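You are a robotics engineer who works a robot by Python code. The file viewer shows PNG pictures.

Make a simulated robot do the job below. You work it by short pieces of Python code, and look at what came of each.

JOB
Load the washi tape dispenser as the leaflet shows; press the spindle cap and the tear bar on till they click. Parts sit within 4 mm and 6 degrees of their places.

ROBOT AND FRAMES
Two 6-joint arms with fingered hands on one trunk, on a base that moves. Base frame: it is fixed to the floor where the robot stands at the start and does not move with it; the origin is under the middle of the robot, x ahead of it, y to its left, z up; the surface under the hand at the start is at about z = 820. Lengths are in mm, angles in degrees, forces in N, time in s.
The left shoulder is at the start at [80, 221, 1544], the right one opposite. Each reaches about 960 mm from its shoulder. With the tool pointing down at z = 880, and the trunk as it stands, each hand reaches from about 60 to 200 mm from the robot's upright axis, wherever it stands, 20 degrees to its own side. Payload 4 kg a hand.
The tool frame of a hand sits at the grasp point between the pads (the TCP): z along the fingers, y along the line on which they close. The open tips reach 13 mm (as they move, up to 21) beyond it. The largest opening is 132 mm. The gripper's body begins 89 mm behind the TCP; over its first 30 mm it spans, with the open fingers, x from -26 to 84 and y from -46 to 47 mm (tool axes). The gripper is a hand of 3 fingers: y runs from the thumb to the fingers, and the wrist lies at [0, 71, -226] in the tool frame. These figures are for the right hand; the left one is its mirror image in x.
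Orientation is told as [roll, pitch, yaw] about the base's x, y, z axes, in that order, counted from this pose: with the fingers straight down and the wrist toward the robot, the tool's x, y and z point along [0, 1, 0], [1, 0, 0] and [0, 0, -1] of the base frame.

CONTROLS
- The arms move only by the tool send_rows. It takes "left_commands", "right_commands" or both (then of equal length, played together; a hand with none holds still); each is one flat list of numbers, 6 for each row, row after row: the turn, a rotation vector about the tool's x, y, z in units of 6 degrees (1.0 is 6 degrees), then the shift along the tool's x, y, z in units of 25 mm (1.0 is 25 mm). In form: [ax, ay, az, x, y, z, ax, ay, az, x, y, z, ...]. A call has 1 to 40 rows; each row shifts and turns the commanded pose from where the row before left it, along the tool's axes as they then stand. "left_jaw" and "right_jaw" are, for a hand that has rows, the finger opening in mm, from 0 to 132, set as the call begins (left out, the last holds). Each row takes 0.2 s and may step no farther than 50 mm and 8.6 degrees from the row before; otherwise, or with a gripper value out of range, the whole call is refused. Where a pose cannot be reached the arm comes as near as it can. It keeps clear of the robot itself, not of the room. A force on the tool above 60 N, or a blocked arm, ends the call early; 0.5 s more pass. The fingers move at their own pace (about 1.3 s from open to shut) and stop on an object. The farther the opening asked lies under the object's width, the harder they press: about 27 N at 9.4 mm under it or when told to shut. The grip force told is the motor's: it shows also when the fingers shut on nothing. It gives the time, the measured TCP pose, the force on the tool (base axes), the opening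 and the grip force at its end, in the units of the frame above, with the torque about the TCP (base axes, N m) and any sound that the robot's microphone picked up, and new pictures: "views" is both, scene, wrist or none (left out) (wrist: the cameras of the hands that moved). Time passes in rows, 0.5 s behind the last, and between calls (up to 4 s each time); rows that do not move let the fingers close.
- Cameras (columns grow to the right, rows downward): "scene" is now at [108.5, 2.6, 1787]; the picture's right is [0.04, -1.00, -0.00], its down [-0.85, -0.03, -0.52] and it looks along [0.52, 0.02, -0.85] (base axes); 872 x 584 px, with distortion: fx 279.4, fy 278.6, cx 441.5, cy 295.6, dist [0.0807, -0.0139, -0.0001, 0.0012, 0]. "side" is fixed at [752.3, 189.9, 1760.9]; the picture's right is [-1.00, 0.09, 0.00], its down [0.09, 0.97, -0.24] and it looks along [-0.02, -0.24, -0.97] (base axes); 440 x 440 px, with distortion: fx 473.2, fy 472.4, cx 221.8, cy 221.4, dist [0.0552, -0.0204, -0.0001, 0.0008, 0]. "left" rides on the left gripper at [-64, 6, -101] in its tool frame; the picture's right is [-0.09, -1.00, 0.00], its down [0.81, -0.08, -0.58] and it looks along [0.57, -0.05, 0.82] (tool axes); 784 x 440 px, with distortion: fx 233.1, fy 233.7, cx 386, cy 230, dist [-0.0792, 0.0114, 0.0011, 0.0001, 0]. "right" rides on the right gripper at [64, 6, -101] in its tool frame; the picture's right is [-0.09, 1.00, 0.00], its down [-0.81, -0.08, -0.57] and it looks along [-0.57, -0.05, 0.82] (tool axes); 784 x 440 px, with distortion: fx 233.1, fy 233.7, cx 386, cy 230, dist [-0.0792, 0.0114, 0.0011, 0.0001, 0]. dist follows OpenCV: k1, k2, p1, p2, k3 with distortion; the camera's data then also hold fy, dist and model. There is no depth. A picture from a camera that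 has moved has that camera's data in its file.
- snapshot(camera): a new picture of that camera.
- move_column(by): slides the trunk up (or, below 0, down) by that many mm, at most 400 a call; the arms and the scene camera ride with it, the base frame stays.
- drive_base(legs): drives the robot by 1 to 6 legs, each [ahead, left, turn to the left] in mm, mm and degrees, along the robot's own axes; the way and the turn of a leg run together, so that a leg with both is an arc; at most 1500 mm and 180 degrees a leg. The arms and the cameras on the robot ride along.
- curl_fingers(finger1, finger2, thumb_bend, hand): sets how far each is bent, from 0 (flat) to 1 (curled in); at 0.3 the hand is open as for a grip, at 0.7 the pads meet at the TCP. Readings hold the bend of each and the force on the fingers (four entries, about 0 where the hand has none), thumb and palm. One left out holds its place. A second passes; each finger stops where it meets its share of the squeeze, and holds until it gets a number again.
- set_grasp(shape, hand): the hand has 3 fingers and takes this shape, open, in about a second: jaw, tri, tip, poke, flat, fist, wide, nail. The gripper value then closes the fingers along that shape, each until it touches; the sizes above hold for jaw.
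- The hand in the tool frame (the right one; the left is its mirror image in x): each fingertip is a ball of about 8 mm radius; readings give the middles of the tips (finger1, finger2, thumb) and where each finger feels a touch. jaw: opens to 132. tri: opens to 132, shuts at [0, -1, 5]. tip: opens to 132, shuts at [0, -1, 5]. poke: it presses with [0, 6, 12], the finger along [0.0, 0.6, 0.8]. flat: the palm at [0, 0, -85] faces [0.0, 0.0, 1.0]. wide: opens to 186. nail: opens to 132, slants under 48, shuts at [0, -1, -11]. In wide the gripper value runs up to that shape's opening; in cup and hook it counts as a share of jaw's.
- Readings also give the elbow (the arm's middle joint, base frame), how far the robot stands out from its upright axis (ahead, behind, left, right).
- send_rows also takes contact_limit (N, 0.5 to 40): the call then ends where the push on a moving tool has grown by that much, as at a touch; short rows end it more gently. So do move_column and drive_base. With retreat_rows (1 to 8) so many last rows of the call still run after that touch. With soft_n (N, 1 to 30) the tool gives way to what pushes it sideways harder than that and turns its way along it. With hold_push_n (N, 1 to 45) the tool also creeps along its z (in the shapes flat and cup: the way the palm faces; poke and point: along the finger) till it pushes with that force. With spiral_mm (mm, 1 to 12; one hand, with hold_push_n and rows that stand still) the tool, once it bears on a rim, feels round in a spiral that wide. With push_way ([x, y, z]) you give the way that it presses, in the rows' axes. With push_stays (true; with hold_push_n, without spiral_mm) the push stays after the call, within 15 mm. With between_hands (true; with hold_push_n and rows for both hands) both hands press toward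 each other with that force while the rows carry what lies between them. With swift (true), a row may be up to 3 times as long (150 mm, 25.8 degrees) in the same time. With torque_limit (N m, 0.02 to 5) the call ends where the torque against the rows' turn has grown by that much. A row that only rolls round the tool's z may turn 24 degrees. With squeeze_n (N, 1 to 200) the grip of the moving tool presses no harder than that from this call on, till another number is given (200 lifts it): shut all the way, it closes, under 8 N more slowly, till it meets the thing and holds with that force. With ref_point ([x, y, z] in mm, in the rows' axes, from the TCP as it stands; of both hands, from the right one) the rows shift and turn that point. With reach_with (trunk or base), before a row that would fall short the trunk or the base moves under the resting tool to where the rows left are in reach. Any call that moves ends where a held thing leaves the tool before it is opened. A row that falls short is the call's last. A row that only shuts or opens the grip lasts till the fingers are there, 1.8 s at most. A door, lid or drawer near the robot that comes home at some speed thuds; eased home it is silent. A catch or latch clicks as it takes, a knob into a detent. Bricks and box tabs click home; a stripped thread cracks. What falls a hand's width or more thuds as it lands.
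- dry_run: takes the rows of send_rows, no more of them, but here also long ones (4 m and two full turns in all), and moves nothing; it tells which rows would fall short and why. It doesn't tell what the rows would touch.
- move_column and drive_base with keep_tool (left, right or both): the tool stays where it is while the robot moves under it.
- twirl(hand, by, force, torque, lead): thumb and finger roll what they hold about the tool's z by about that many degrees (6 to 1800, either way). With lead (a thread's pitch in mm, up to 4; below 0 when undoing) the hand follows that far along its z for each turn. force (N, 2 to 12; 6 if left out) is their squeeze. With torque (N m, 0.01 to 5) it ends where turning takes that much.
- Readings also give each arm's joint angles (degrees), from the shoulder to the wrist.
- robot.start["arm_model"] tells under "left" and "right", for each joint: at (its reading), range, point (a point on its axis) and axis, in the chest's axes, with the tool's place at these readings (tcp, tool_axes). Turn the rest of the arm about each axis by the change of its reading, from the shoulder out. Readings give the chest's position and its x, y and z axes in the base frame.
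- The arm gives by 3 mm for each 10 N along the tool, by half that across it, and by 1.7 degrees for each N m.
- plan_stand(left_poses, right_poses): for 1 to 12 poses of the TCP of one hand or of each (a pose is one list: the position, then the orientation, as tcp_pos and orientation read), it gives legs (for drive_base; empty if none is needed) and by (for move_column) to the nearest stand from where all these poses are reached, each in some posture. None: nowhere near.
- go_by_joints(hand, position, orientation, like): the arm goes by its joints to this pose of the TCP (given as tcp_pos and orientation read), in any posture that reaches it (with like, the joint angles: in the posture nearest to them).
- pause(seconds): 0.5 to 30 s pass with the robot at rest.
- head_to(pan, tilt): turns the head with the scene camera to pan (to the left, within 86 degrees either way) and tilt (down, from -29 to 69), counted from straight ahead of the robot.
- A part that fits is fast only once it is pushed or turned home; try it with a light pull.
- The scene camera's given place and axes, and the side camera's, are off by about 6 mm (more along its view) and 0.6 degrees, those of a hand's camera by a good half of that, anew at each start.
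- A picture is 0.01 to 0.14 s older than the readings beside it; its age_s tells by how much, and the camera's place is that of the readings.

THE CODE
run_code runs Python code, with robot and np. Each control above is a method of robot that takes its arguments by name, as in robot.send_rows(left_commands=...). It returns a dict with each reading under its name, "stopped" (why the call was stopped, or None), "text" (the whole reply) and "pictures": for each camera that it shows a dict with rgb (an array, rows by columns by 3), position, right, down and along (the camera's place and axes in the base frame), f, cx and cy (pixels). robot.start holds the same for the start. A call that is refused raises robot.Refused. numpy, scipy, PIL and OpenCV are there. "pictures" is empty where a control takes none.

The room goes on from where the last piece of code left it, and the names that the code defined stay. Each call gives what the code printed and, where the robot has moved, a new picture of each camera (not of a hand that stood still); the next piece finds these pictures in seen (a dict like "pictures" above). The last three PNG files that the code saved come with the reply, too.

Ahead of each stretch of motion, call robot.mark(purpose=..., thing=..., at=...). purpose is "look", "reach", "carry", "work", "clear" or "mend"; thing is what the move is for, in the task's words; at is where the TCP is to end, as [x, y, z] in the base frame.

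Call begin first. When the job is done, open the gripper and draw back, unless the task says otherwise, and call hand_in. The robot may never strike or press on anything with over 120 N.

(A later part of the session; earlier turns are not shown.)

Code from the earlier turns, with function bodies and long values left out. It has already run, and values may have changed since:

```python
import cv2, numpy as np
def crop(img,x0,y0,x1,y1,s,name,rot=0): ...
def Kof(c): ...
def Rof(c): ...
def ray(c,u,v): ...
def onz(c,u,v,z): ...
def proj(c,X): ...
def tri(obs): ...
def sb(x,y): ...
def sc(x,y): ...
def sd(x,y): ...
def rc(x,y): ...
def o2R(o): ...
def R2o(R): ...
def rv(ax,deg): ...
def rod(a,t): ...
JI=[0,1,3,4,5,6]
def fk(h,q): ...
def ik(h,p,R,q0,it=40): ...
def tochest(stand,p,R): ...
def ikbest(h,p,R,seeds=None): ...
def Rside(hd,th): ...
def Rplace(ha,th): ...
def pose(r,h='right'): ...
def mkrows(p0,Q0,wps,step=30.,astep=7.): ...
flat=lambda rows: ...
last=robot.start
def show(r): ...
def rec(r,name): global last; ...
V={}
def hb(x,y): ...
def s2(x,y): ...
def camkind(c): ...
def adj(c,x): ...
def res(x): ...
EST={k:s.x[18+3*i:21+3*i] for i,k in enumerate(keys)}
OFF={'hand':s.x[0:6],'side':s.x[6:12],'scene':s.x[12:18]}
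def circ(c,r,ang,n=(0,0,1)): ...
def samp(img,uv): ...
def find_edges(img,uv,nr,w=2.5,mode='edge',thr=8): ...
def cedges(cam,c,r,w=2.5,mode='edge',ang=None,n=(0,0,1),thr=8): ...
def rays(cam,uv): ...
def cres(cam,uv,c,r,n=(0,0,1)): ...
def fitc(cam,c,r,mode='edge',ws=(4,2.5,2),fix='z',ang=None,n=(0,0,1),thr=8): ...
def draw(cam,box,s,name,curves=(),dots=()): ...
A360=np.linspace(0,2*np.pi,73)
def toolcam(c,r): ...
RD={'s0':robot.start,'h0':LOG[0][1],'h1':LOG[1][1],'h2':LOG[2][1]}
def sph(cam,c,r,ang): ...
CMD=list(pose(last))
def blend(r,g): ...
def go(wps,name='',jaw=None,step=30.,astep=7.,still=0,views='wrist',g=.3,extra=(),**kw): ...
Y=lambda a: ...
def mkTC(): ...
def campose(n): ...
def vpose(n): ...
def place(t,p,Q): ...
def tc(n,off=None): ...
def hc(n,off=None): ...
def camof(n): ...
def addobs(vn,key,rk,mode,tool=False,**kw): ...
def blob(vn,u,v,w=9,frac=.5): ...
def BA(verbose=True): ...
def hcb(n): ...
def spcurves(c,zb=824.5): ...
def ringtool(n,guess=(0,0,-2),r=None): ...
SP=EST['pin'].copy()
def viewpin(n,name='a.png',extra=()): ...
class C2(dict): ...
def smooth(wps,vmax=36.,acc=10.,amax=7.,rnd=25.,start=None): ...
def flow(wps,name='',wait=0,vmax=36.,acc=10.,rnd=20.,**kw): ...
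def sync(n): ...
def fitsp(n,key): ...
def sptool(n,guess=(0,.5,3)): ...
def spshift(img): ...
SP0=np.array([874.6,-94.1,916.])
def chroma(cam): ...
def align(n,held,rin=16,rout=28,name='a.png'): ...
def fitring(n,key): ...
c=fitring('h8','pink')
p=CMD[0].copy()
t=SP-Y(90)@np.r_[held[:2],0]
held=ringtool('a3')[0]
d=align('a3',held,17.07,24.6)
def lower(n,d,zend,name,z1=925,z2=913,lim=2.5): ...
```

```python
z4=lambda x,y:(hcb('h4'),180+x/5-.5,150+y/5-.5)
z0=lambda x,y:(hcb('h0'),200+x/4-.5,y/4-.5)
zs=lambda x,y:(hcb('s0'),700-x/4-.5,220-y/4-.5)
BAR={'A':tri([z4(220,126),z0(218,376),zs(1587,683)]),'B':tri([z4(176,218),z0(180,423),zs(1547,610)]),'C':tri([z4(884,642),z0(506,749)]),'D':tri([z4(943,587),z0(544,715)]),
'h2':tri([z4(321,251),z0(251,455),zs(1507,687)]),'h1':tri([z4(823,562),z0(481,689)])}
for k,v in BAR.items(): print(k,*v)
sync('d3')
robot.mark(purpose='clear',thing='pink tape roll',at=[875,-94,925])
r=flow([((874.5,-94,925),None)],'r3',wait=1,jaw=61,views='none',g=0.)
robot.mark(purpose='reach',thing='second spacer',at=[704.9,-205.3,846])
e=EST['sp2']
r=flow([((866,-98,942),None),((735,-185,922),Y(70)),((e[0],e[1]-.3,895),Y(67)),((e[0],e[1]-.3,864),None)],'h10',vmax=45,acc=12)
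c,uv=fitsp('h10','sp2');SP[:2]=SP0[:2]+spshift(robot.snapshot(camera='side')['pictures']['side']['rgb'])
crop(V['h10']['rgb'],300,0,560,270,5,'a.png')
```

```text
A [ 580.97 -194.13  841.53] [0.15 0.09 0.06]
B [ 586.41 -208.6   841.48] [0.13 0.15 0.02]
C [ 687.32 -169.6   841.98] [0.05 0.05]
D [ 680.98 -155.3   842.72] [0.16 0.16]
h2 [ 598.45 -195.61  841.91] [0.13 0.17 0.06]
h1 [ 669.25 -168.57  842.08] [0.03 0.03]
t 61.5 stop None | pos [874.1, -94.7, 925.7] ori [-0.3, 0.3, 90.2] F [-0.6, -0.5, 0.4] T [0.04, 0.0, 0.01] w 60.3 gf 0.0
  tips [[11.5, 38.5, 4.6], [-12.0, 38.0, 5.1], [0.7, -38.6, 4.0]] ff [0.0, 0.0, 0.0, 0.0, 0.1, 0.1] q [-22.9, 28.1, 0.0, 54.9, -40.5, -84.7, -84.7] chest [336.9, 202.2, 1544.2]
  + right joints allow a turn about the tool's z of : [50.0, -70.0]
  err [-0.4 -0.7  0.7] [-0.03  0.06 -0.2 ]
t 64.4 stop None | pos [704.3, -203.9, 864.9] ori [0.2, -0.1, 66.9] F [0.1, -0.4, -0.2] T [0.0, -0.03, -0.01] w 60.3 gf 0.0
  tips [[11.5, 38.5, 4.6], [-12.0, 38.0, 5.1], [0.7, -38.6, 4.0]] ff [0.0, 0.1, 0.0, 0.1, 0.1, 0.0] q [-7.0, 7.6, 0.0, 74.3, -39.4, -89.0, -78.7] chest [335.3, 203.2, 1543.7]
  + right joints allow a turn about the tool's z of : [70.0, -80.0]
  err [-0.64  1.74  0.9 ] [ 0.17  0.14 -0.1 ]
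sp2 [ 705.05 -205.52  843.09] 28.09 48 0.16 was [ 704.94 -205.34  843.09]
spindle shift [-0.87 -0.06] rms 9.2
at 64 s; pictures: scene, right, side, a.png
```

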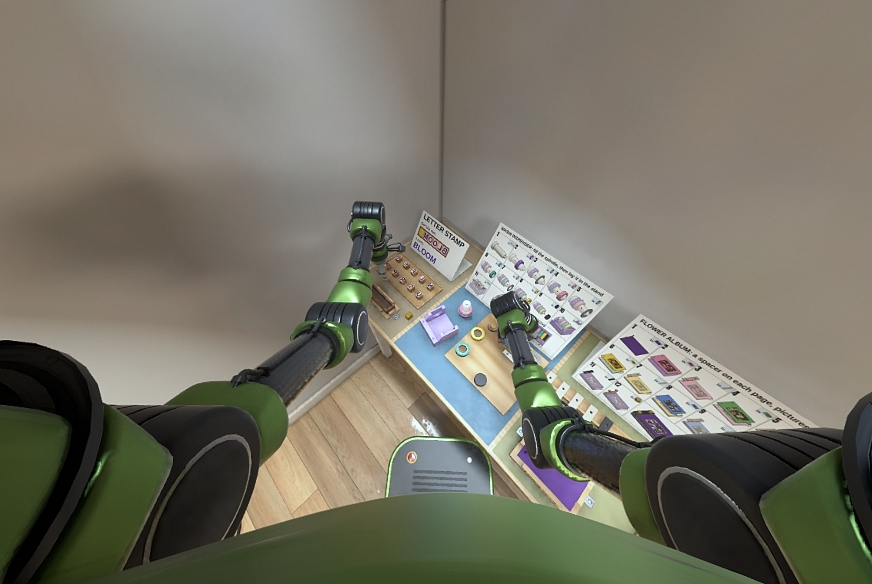

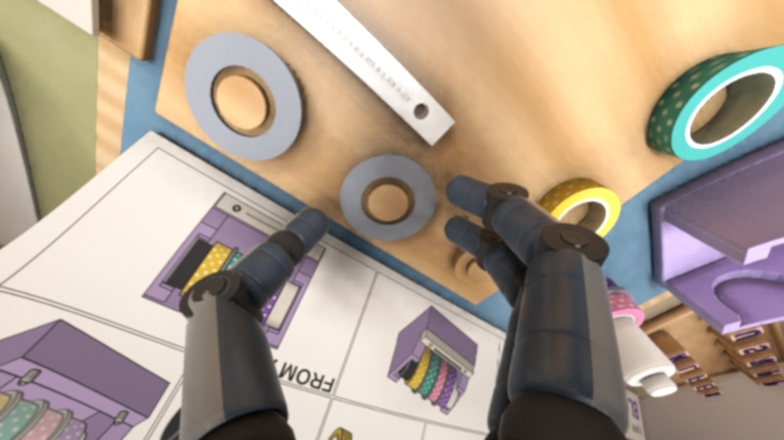

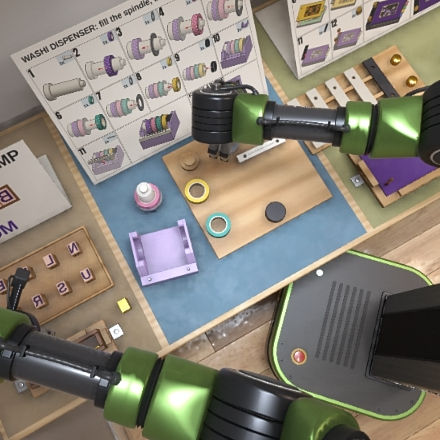

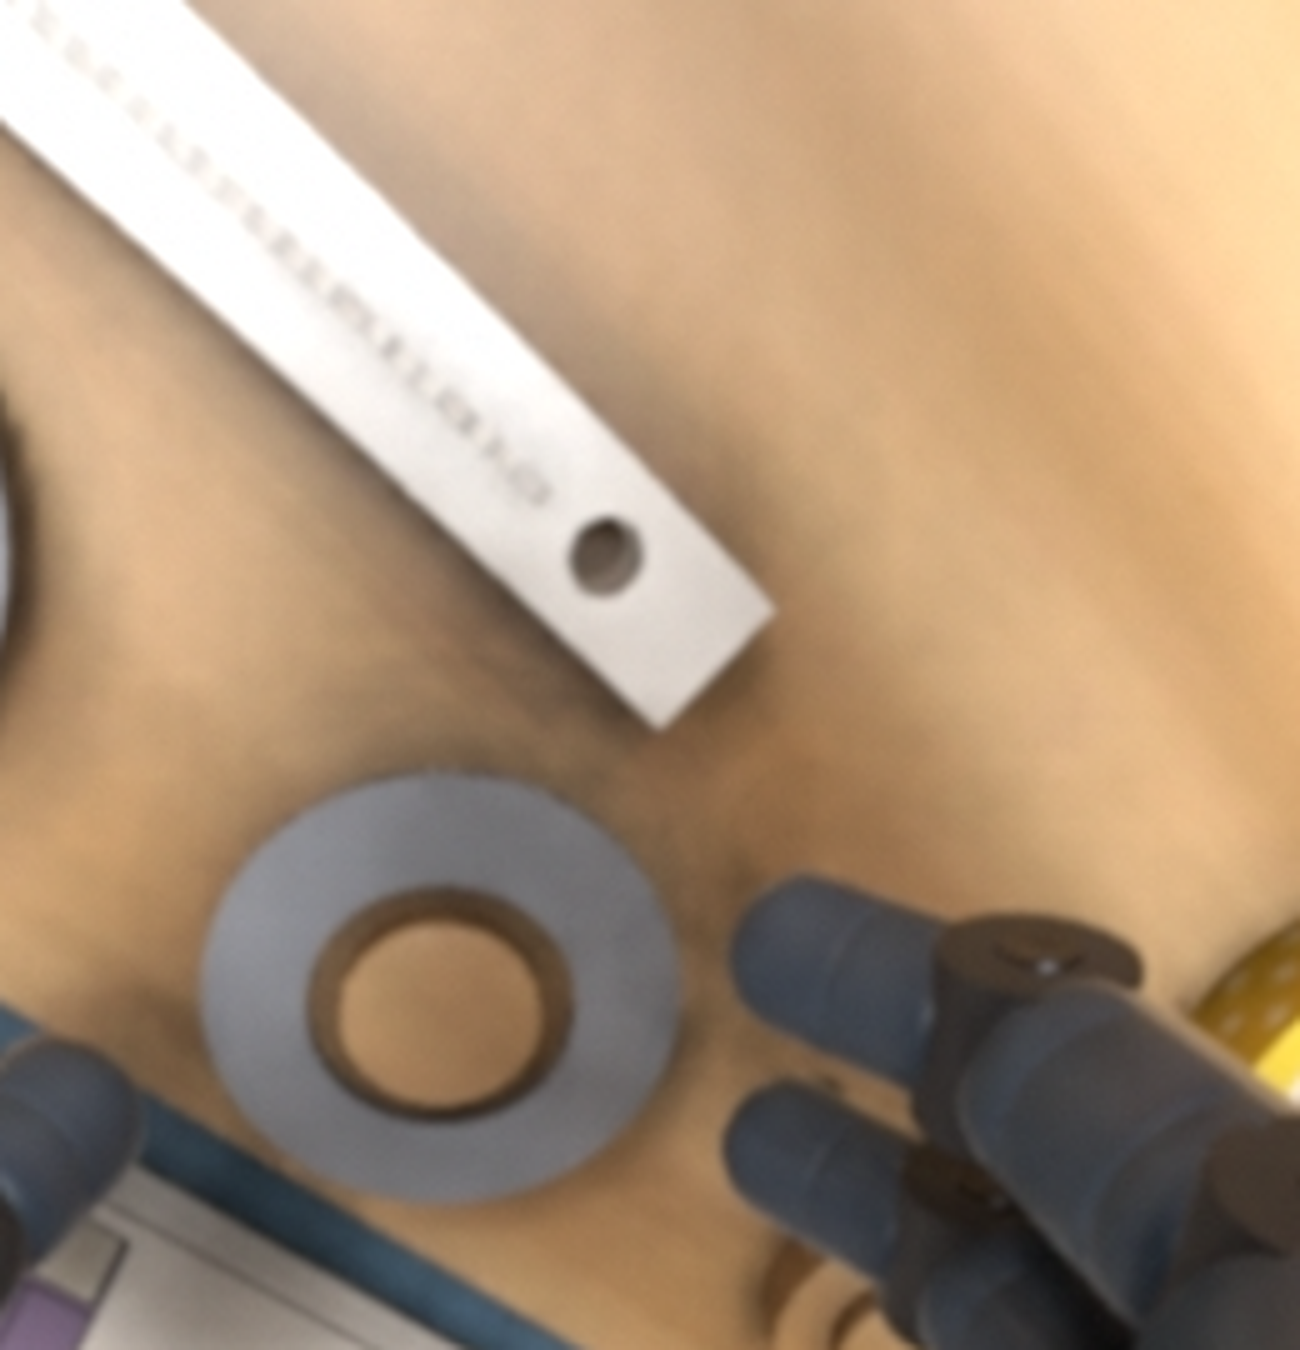

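```python
sync('h10');t=c-Y(67)@[0,.1,0]
r=flow([((t[0],t[1],852),Y(67)),((t[0],t[1],845.9),None)],'h11',acc=5,rnd=2)
c,ci,uv,uvi=sptool('h11')
if abs(c[2]-2.8)<1.5 and np.abs(c[:2]).max()<2.5:
    r=go([],'g4',jaw=0,squeeze_n=7,still=4,g=0)
    c,ci,uv,uvi=sptool('g4');held=(c+ci)/2
```

```text
t 65.3 stop None | pos [705.9, -206.0, 845.3] ori [0.2, -0.1, 66.9] F [-0.3, -0.3, -0.8] T [-0.01, -0.03, -0.02] w 60.3 gf 0.1
  tips [[11.5, 38.5, 4.6], [-12.0, 38.0, 5.1], [0.7, -38.6, 4.0]] ff [0.0, 0.0, 0.0, 0.0, 0.0, 0.0] q [-7.0, 9.0, 0.0, 69.3, -39.5, -86.2, -76.4] chest [335.5, 203.1, 1543.7]
  + right joints allow a turn about the tool's z of : [260.0, -80.0]
  err [ 0.89 -0.39 -0.6 ] [ 0.17  0.14 -0.1 ]
spacer in tool [ 1.12 -0.4   2.67] 44 0.17 hole [ 1.18 -0.4   2.67] 15.79 48 0.12
t 66.9 stop None | pos [705.5, -205.9, 845.4] ori [0.2, -0.1, 66.9] F [-0.6, 0.6, -0.1] T [-0.03, 0.0, 0.0] w 49.8 gf 7.0
  tips [[11.8, 33.3, 5.2], [-11.5, 33.1, 5.2], [0.1, -33.0, 4.1]] ff [3.2, 3.0, 0.0, 0.1, 5.9, 0.1] q [-7.0, 8.9, 0.0, 69.3, -39.5, -86.2, -76.3] chest [335.3, 203.2, 1543.7]
  + left_mean force : [0.21, 0.03, 0.04]
  + right_mean force : [-0.07, 0.1, 0.32]
  + right_touch : [[10.3, 27.3, 4.3], [-9.5, 27.4, 5.0], [-0.9, -26.6, 4.9]]
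  + right joints allow a turn about the tool's z of : [260.0, -80.0]
  err [ 0.22 -0.17 -0.32] [ 0.12  0.1  -0.07]
spacer in tool [0.65 0.16 2.62] 39 0.19 hole [0.67 0.07 2.62] 15.76 48 0.09
at 67 s; pictures: scene, right, side
```

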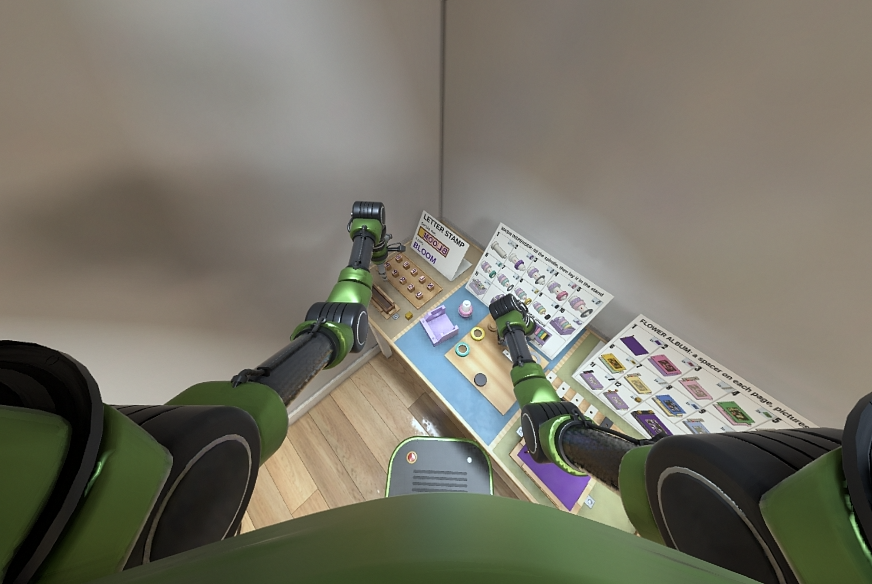

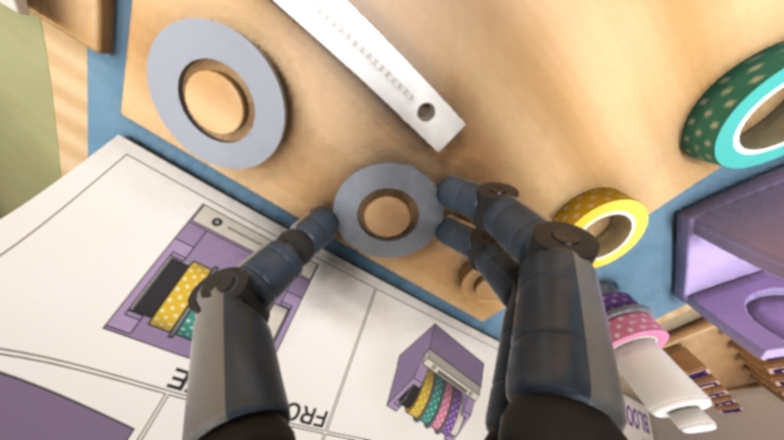

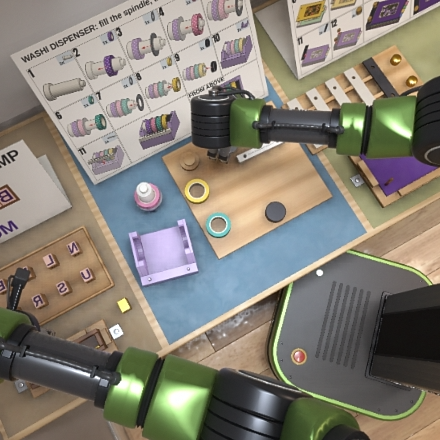

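```python
robot.mark(purpose='carry',thing='second spacer onto the spindle',at=[874,-94,876])
SP[:2]=[874.2,-93.9]
p=CMD[0].copy();t=SP-Y(90)@np.r_[held[:2],0]
r=flow([(p+[0,0,30],None),((745,-175,922),Y(73)),((850,-108,944),Y(90)),((t[0],t[1],940),None),((t[0],t[1],927),None)],'a4',vmax=42,acc=9,rnd=12)
d=align('a4',held)
```

```text
t 69.5 stop stopped in row 11 (right hand): the held thing left the tool; the commanded pose is now the measured one | pos [869.7, -97.7, 939.3] ori [0.1, 0.2, 90.0] F [0.6, 0.2, -0.1] T [-0.01, 0.01, -0.01] w 28.2 gf 0.0
  tips [[12.1, 23.3, 4.9], [-12.4, 24.1, 5.5], [0.0, -23.2, 4.7]] ff [0.0, 0.0, 0.0, 0.0, 0.1, 0.0] q [-22.6, 26.9, 0.0, 59.3, -40.3, -87.4, -87.0] chest [335.7, 203.5, 1543.7]
  + right joints allow a turn about the tool's z of : [70.0, -70.0]
  + stopped in row 11 (right hand) : the held thing left the tool; the commanded pose is now the measured one
  err [-5.16 -3.68 12.3 ] [-0.2  0.1 -0. ]
held [868.1  -98.16 937.16] shaft [874.1  -95.08 906.  ] 39 0.26 shift [6.   3.08]
at 70 s; pictures: scene, right, side, a.png
```

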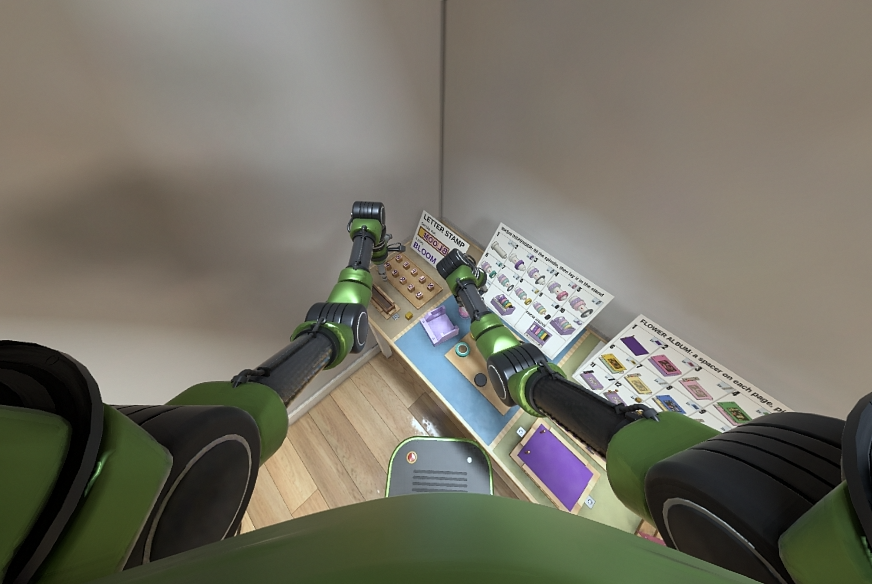

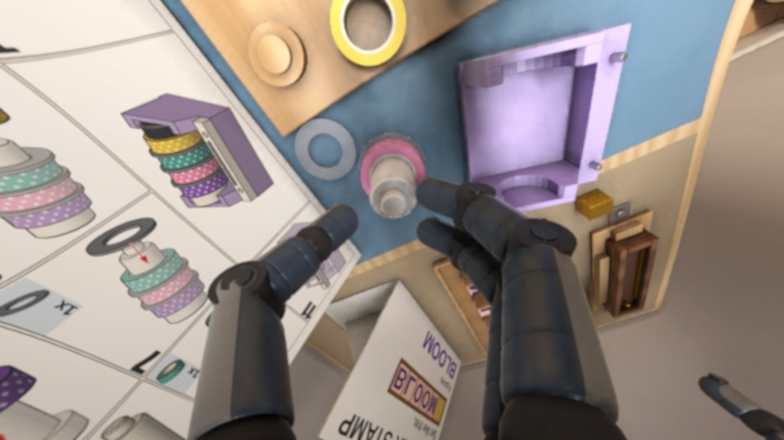

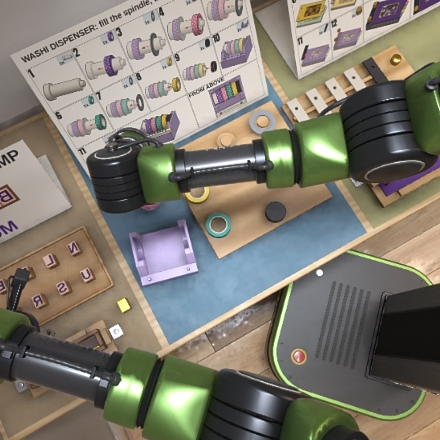

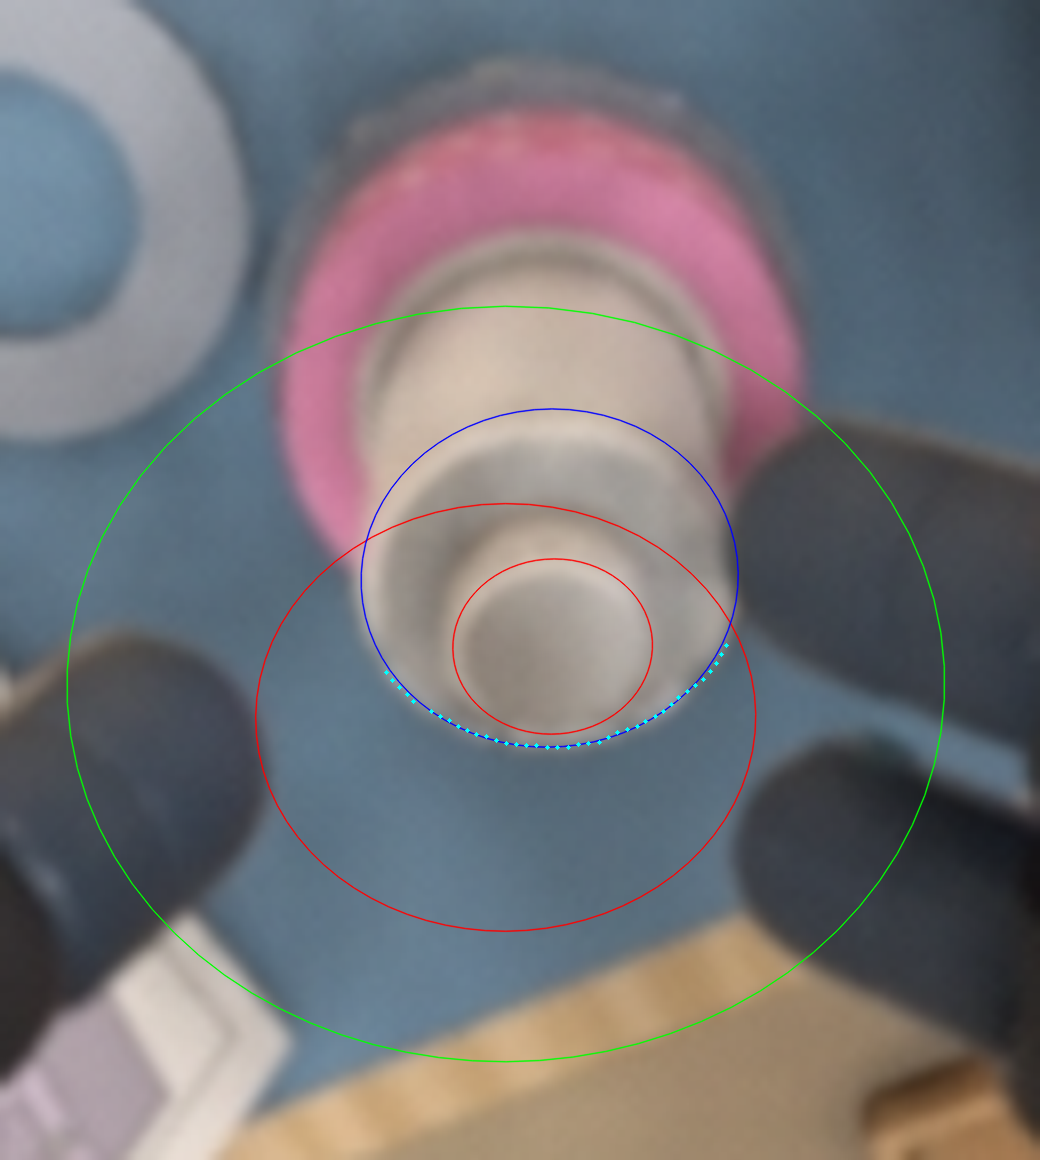

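```python
print(last['text'][-600:])
V['m0']=robot.snapshot(camera='right')['pictures']['right'];RD['m0']=RD['a4']
cam=hc('m0')
g0=onz(cam,325,148,828)
cF,rF,uvF,eF=fitc(cam,g0,28,'edge',ws=(4,2,1.5),fix='z');print('disc',cF,rF,len(uvF),eF, fitc(cam,cF,28.1,'edge',ws=(2,1.5),fix='r')[0],fitc(cam,cF,16,'edge',ws=(2,1.5),fix='z')[:2])
im=draw(cam,(220,60,440,280),6,'a.png',[circ(cF,28,A360)])
```

```text
.9], [-12.4, 24.1, 5.5], [0.0, -23.2, 4.7]]
right_joint angles: [-22.6, 26.9, 0.0, 59.3, -40.3, -87.4, -87.0]
right_elbow: [526.8, -27.6, 1224.5]
right joints allow a turn about the tool's z of: [70.0, -70.0]
trunk travel left (down, up): [-797.0, 43.0]
robot x, y, heading: [332.3, 208.3, -22.1]
stands out: [807.0, 290.0, 293.0, 314.0]
chest position: [335.7, 203.5, 1543.7]
chest axes: [[0.9271, -0.3748, -0.0031], [0.3748, 0.9271, -0.0003], [0.003, -0.0009, 1.0]]
head pan, tilt: [2.3, 58.2]
stopped in row 11 (right hand): the held thing left the tool; the commanded pose is now the measured one
disc [ 861.59 -154.03  828.  ] 27.66709762020671 45 0.14066980599553278 [ 862.47 -154.98  824.7 ] (array([ 861.65, -154.09,  828.  ]), np.float64(15.678926088120845))
at 70 s; pictures: a.png
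```

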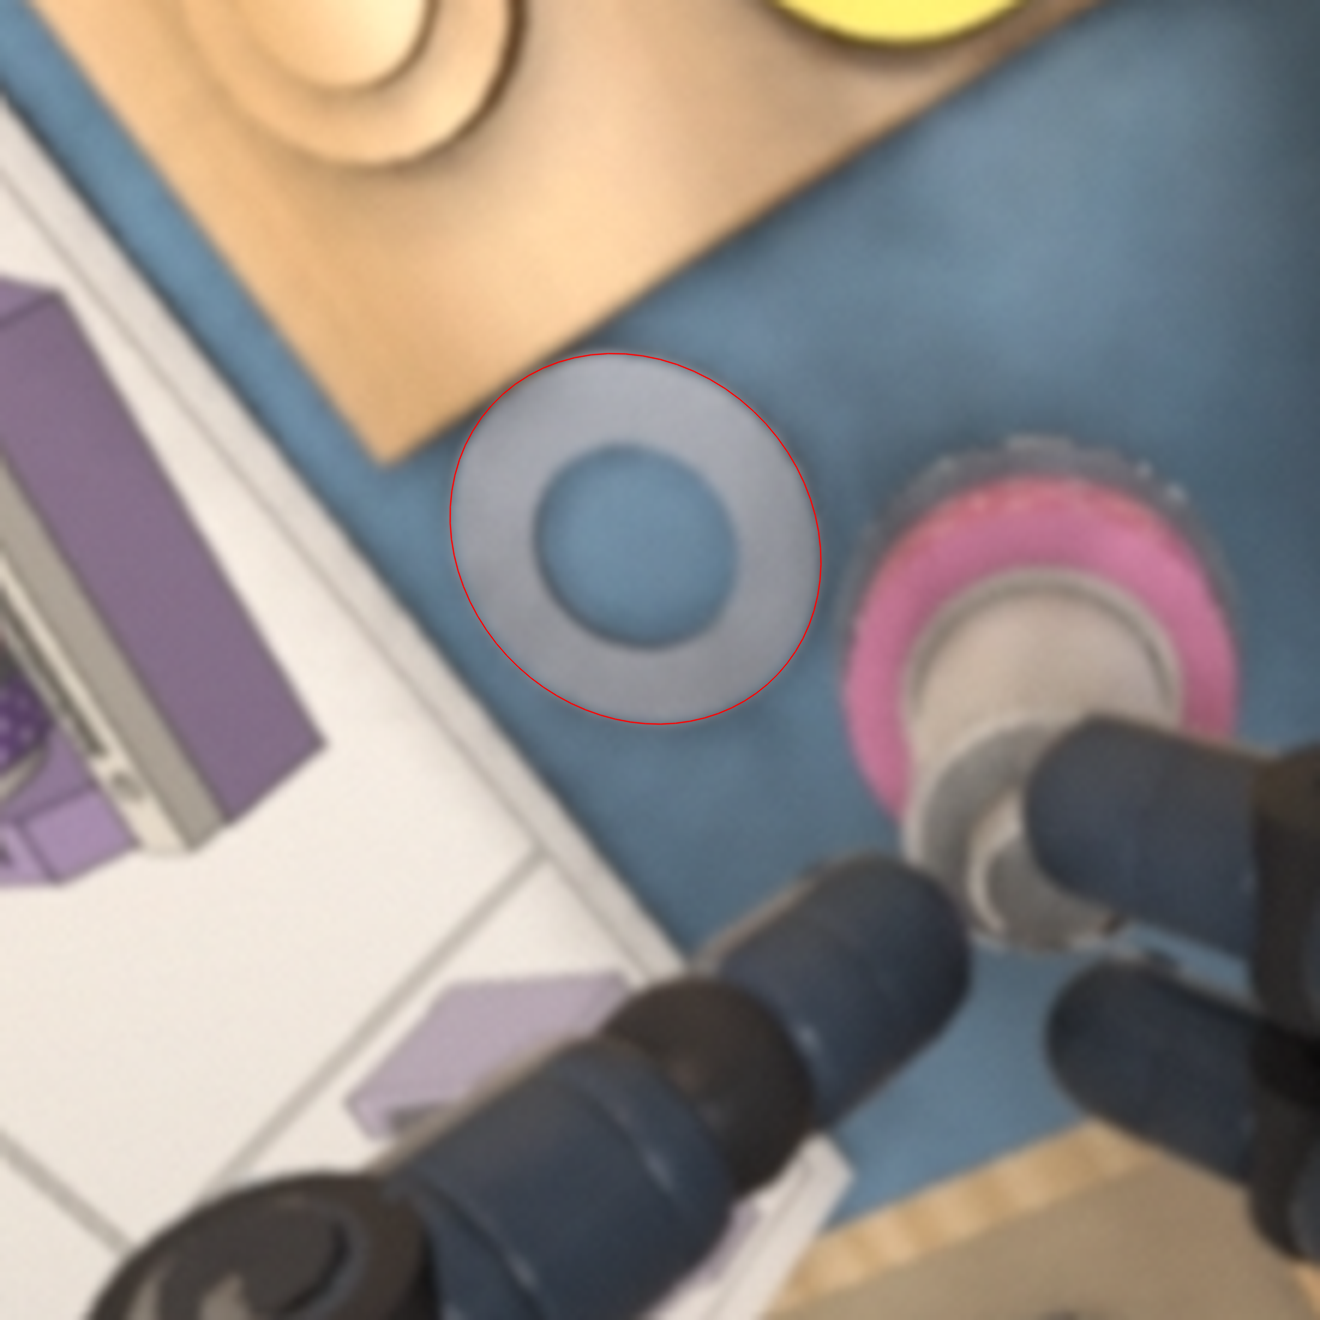

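```python
zm=lambda x,y:(220+x/6-.5,60+y/6-.5)
print('tray corner',onz(cam,*zm(385,467),830.5),'tray edge',onz(cam,*zm(1095,0),830.5))
for z in (825,828): print('leaf edge',[onz(cam,*zm(*p),z) for p in [(0,92),(400,597),(690,962),(853,1175)]])
# leaflet plane from corners
sc2=adj(V['scene2'],OFF['scene'])
def zl(n,u,v): return (camof(n),u,v)
TL=tri([(camof('side0'),52/5,272/5),(sc2,410+546/6-.5,210+72/6-.5),(camof('scene0'),400+741/6-.5,160+143/6-.5)]);print('TL',TL)
BL=tri([(cam,*zm(853,1175)),z0(853,1285),(hcb('c1'),290+410/5-.5,140+752/5-.5)]);print('BL',BL)
BR=tri([zs(1395,208),(hc('h10'),152,130),(hc('h8'),141,220)]);print('BR',BR)
nL=np.cross(BR[0]-BL[0],TL[0]-BL[0]);nL/=np.linalg.norm(nL);nL*=np.sign(nL[2]);print(nL,np.degrees(np.arcsin(nL[2])))
print('disc to leaflet plane',(np.array([861.8,-154.3,825])-BL[0])@nL/np.hypot(*nL[:2]))
print(robot.dry_run(right_commands=[0]*6)['text'])
```

```text
tray corner [ 844.74 -187.26  830.5 ] tray edge [798.45 -81.2  830.5 ]
leaf edge [array([ 790.79, -227.23,  825.  ]), array([ 865.36, -193.79,  825.  ]), array([ 936.61, -162.5 ,  825.  ]), array([ 989.98, -140.66,  825.  ])]
leaf edge [array([ 790.99, -225.35,  828.  ]), array([ 864.52, -192.37,  828.  ]), array([ 934.76, -161.53,  828.  ]), array([ 987.38, -139.99,  828.  ])]
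TL (array([1043.63, -276.99, 1090.36]), array([0.61, 0.36, 0.28]))
BL (array([ 992.44, -140.93,  822.06]), array([0.38, 0.01, 0.38]))
BR (array([ 602.29, -308.14,  827.92]), array([0.73, 0.23, 0.62]))
[-0.34  0.81  0.48] 28.433395531405043
disc to leaflet plane 39.82307468514479
every row is in reach
right fingertips at the last pose, as now bent (base frame): [[856.0, -88.0, 934.0], [880.0, -88.0, 934.0], [868.0, -108.0, 935.0]]
at 70 s; pictures: scene, right, side
```

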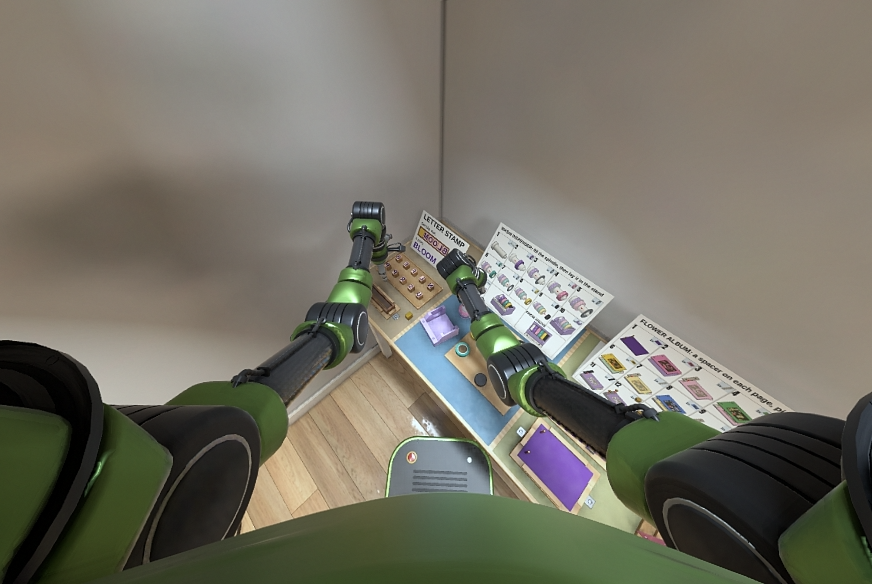

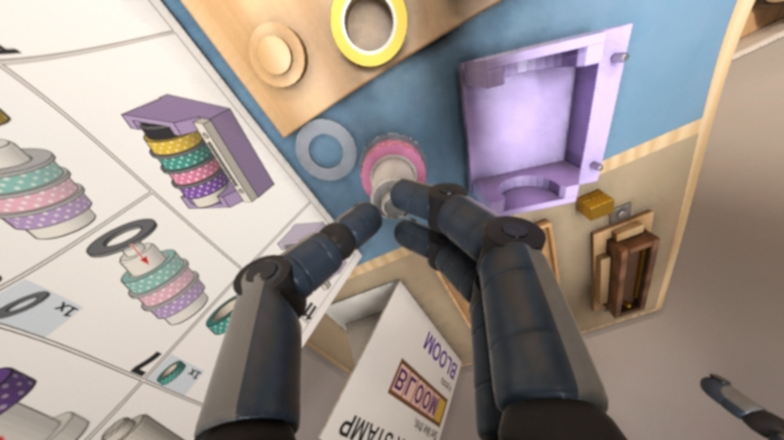

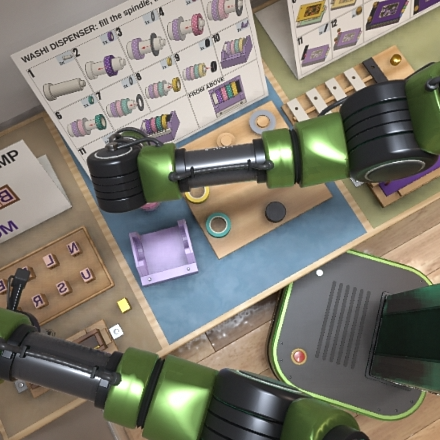

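```python
D=np.array([861.8,-154.3,828.]);U=np.array([np.cos(np.radians(23.5)),np.sin(np.radians(23.5)),0]);W=np.array([-U[1],U[0],0])
stand=(332.3,208.3,-22.1,1544)
for p in [D+15*U,D+15*U+[0,0,100]]:
    q=np.array(last['right_joint angles'])[JI]
    for y in [110,130,140,150,155,160,165,170]:
        q,ok,m=ik('right',*tochest(stand,p,Y(y)),q);print(p,y,ok,q,round(m.min()))
```

```text
[ 875.56 -148.32  828.  ] 110 False [-16.09  42.22  10.1  -52.87 -46.17 -80.07] 8
[ 875.56 -148.32  828.  ] 130 True [-14.49  50.1   -8.61 -70.22 -27.36 -77.04] -11
[ 875.56 -148.32  828.  ] 140 True [-13.37  51.7  -12.83 -80.3  -19.73 -75.31] -15
[ 875.56 -148.32  828.  ] 150 True [-12.1   52.66 -15.5  -93.79 -12.68 -70.5 ] -17
[ 875.56 -148.32  828.  ] 155 True [ -11.42   52.95  -16.31 -103.66   -9.38  -65.06] -18
[ 875.56 -148.32  828.  ] 160 True [ -10.73   53.12  -16.81 -119.41   -6.32  -53.78] -19
[ 875.56 -148.32  828.  ] 165 True [ -10.02   53.23  -17.13 -152.59   -4.07  -25.08] -19
[ 875.56 -148.32  828.  ] 170 True [  -9.31   53.3   -17.31 -205.44   -4.18   23.27] -41
[ 875.56 -148.32  928.  ] 110 True [ -16.1    25.06   59.68  -37.97  -69.62 -107.25] 45
[ 875.56 -148.32  928.  ] 130 True [ -14.48   21.25   65.55  -30.27  -59.06 -128.3 ] 44
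[ 875.56 -148.32  928.  ] 140 True [ -13.36   19.88   67.6   -24.1   -54.55 -140.47] 32
[ 875.56 -148.32  928.  ] 150 True [ -12.09   18.91   69.03  -16.34  -51.05 -153.95] 18
[ 875.56 -148.32  928.  ] 155 True [ -11.41   18.59   69.49  -11.95  -49.81 -161.13] 11
[ 875.56 -148.32  928.  ] 160 True [ -10.71   18.37   69.81   -7.28  -48.95 -168.55] 3
[ 875.56 -148.32  928.  ] 165 True [ -10.     18.26   69.97   -2.44  -48.51 -176.13] -4
[ 875.56 -148.32  928.  ] 170 True [  -9.28   18.26   69.97    2.47  -48.5  -183.76] -12
at 70 s; pictures: none, as the robot has not moved
```

```python
for zc in (1490,1480):
  stand=(332.3,208.3,-22.1,zc)
  for p in [D+15*U,D+15*U+[0,0,100]]:
    q=np.array(last['right_joint angles'])[JI]
    for y in [110,135,150,155,160]:
        q,ok,m=ik('right',*tochest(stand,p,Y(y)),q);print(zc,p,y,ok,q,round(m.min()))
pl,Ql=pose(last,'left');print([pl+Ql@np.array(t) for t in last['left_fingertips']])
print('stamp holder top',tri([(hc('a1'),655,236),(hc('c1'),615,275)]), tri([(hc('a1'),612,236),(hc('d1'),690,297)]))
```

```text
1490 [ 875.56 -148.32  828.  ] 110 True [ -16.1    28.04   46.88  -40.78  -62.02 -100.42] 45
1490 [ 875.56 -148.32  828.  ] 135 True [ -13.95   22.67   55.49  -30.73  -48.82 -128.73] 43
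1490 [ 875.56 -148.32  828.  ] 150 True [ -12.1    20.86   58.26  -18.86  -42.65 -150.29] 22
1490 [ 875.56 -148.32  828.  ] 155 True [ -11.42   20.5    58.81  -13.88  -41.25 -158.38] 14
1490 [ 875.56 -148.32  828.  ] 160 True [ -10.72   20.25   59.18   -8.5   -40.28 -166.84] 5
1490 [ 875.56 -148.32  928.  ] 110 True [ -16.09   23.89   70.56  -36.23  -77.37 -113.36] 38
1490 [ 875.56 -148.32  928.  ] 135 True [ -13.94   19.81   76.73  -25.08  -65.11 -138.97] 33
1490 [ 875.56 -148.32  928.  ] 150 True [ -12.08   18.33   78.9   -14.62  -60.01 -156.98] 15
1490 [ 875.56 -148.32  928.  ] 155 True [ -11.4    18.04   79.31  -10.64  -58.89 -163.37] 9
1490 [ 875.56 -148.32  928.  ] 160 True [ -10.71   17.84   79.6    -6.45  -58.13 -169.93] 2
1480 [ 875.56 -148.32  828.  ] 110 True [ -16.1    27.16   50.09  -40.    -63.8  -102.12] 48
1480 [ 875.56 -148.32  828.  ] 135 True [ -13.95   22.04   58.2   -29.84  -50.62 -130.11] 42
1480 [ 875.56 -148.32  828.  ] 150 True [ -12.09   20.29   60.85  -18.18  -44.57 -151.22] 21
1480 [ 875.56 -148.32  828.  ] 155 True [ -11.41   19.94   61.38  -13.36  -43.21 -159.09] 13
1480 [ 875.56 -148.32  828.  ] 160 True [ -10.72   19.7    61.73   -8.17  -42.26 -167.28] 5
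1480 [ 875.56 -148.32  928.  ] 110 True [ -16.09   23.87   72.27  -36.02  -78.72 -114.37] 36
1480 [ 875.56 -148.32  928.  ] 135 True [ -13.94   19.84   78.34  -24.77  -66.6  -139.73] 32
1480 [ 875.56 -148.32  928.  ] 150 True [ -12.08   18.39   80.49  -14.39  -61.59 -157.45] 15
1480 [ 875.56 -148.32  928.  ] 155 True [ -11.4    18.1    80.89  -10.46  -60.5  -163.72] 8
1480 [ 875.56 -148.32  928.  ] 160 True [ -10.7    17.9    81.18   -6.34  -59.76 -170.15] 2
[array([1147.36,   99.59, 1044.9 ]), array([1156.16,  122.46, 1045.24]), array([1030.29,  159.94,  974.83])]
stamp holder top (array([972.15, 194.83, 845.44]), array([1.52, 1.52])) (array([971.51, 144.22, 843.57]), array([1.38, 1.38]))
at 70 s; pictures: none, as the robot has not moved
```

```python
robot.mark(purpose='mend',thing='fallen second spacer',at=[862,-154,830])
r=rec(robot.set_grasp(shape='nail',hand='right'),'nail')
sync('a4')
r=flow([((858,-154,940),Y(148))],'n0',jaw=48,vmax=30,acc=10)
crop(V['n0']['rgb'],250,120,550,300,5,'a.png')
```

```text
t 71.3 stop None | pos [869.5, -98.8, 938.3] ori [0.1, 0.2, 89.9] F [-1.1, 0.2, 0.4] T [-0.01, 0.01, -0.03] w 131.5 gf 0.0
  tips [[11.4, 67.7, 7.6], [-12.2, 66.1, 8.5], [0.2, -71.7, 5.7]] ff [0.0, 0.1, 0.0, 0.0, 0.0, 0.0] q [-22.5, 27.0, 0.0, 59.1, -40.3, -87.3, -87.0] chest [336.0, 202.3, 1544.3]
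t 74.0 stop None | pos [857.5, -154.3, 939.1] ori [-0.1, 0.1, 148.0] F [0.1, -0.2, 0.6] T [-0.03, -0.02, 0.04] w 47.9 gf 0.1
  tips [[11.9, 31.7, -11.0], [-12.4, 32.3, -10.5], [-0.2, -33.0, -11.9]] ff [0.0, 0.1, 0.0, 0.0, 0.1, 0.0] q [-11.8, 15.2, 0.0, 76.7, -17.1, -54.8, -152.9] chest [336.9, 203.2, 1543.1]
  + right joints allow a turn about the tool's z of : [140.0, -10.0]
  err [-0.5 -0.3 -0.9] [ 0.03 -0.14  0.  ]
at 74 s; pictures: scene, right, side, a.png
```

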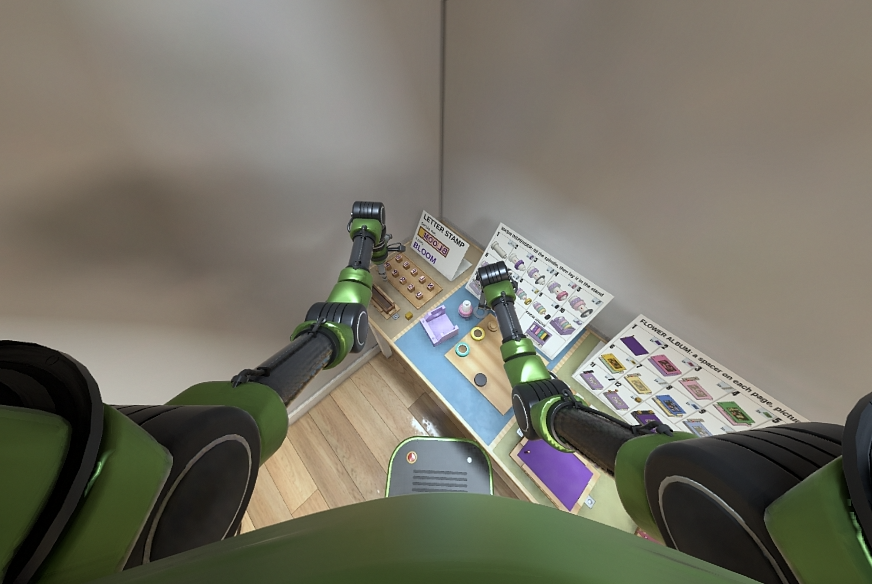

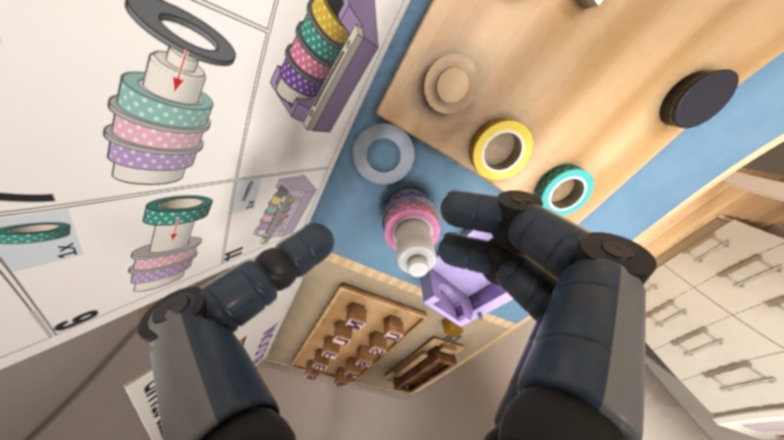

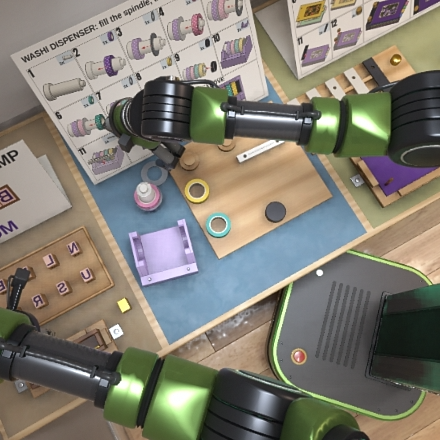

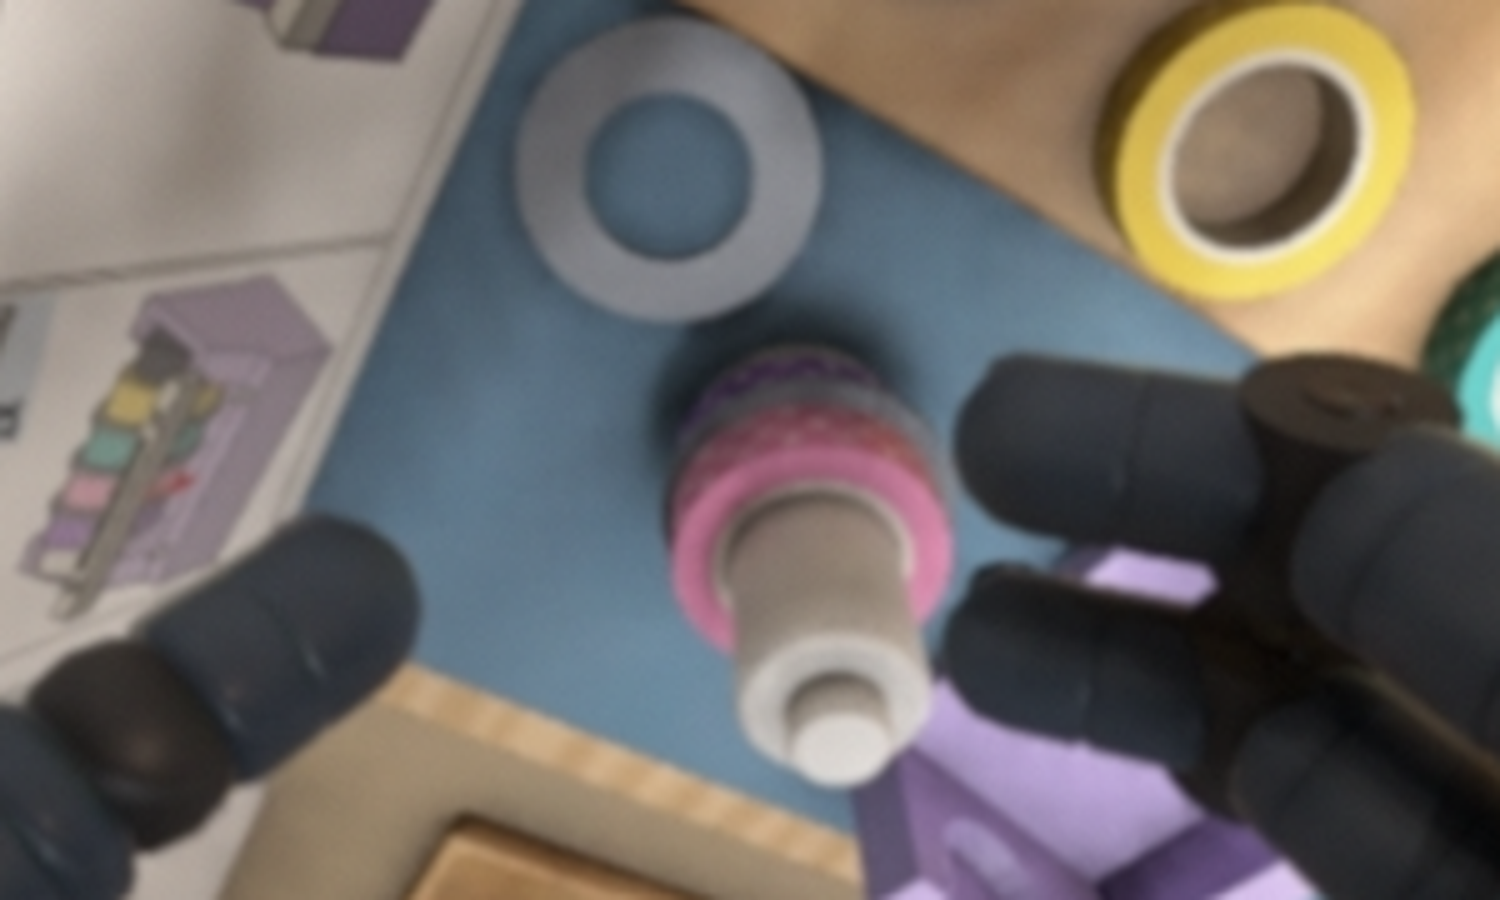

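```python
def onx(c,u,v,x):
    o,d=ray(c,u,v); return o+d*(x-o[0])/d[0]
t_=tc('n0')
print('f1 DIP',onx(t_,519,200,22),'PIP',onx(t_,616,248,23),'th DIP',onx(t_,277,267,6),'PIP',onx(t_,170,312,11))
t2=tc('h10');print('jaw60: f1 DIP',onx(t2,508,193,22),'PIP',onx(t2,578,240,23),'th DIP',onx(t2,278,246,6),'PIP',onx(t2,205,293,11))
cur=[sph(t_,np.array(tp),8,A360) for tp in last['right_fingertips']]
draw(t_,(130,160,670,380),3,'a.png',cur)
sd_=robot.snapshot(camera='side')['pictures']['side'];crop(sd_['rgb'],100,100,220,220,9,'b.png')
cF,rF,uvF,eF=fitc(hc('n0'),D,28,'edge',ws=(4,2,1.5),fix='z');print(cF,rF)
cs=adj(sd_,OFF['side']);print(tri([(cs,*proj(cs,fitc(cs,D,16,'edge',ws=(2,1.5),fix='z')[0])[0]),(hc('n0'),*proj(hc('n0'),cF)[0]),(hc('m0'),*proj(hc('m0'),[861.59,-154.03,828.])[0])]))
```

```text
f1 DIP [ 22.    48.32 -27.52] PIP [ 23.    60.25 -56.64] th DIP [  6.   -41.93 -36.03] PIP [ 11.   -66.77 -59.18]
jaw60: f1 DIP [ 22.    46.83 -21.81] PIP [ 23.    52.74 -52.39] th DIP [  6.   -46.66 -22.92] PIP [ 11.   -59.09 -51.98]
[ 861.25 -154.38  828.  ] 27.687431434655046
(array([ 861.41, -154.12,  827.23]), array([0.4 , 0.07, 0.39]))
at 74 s; pictures: a.png, b.png
```

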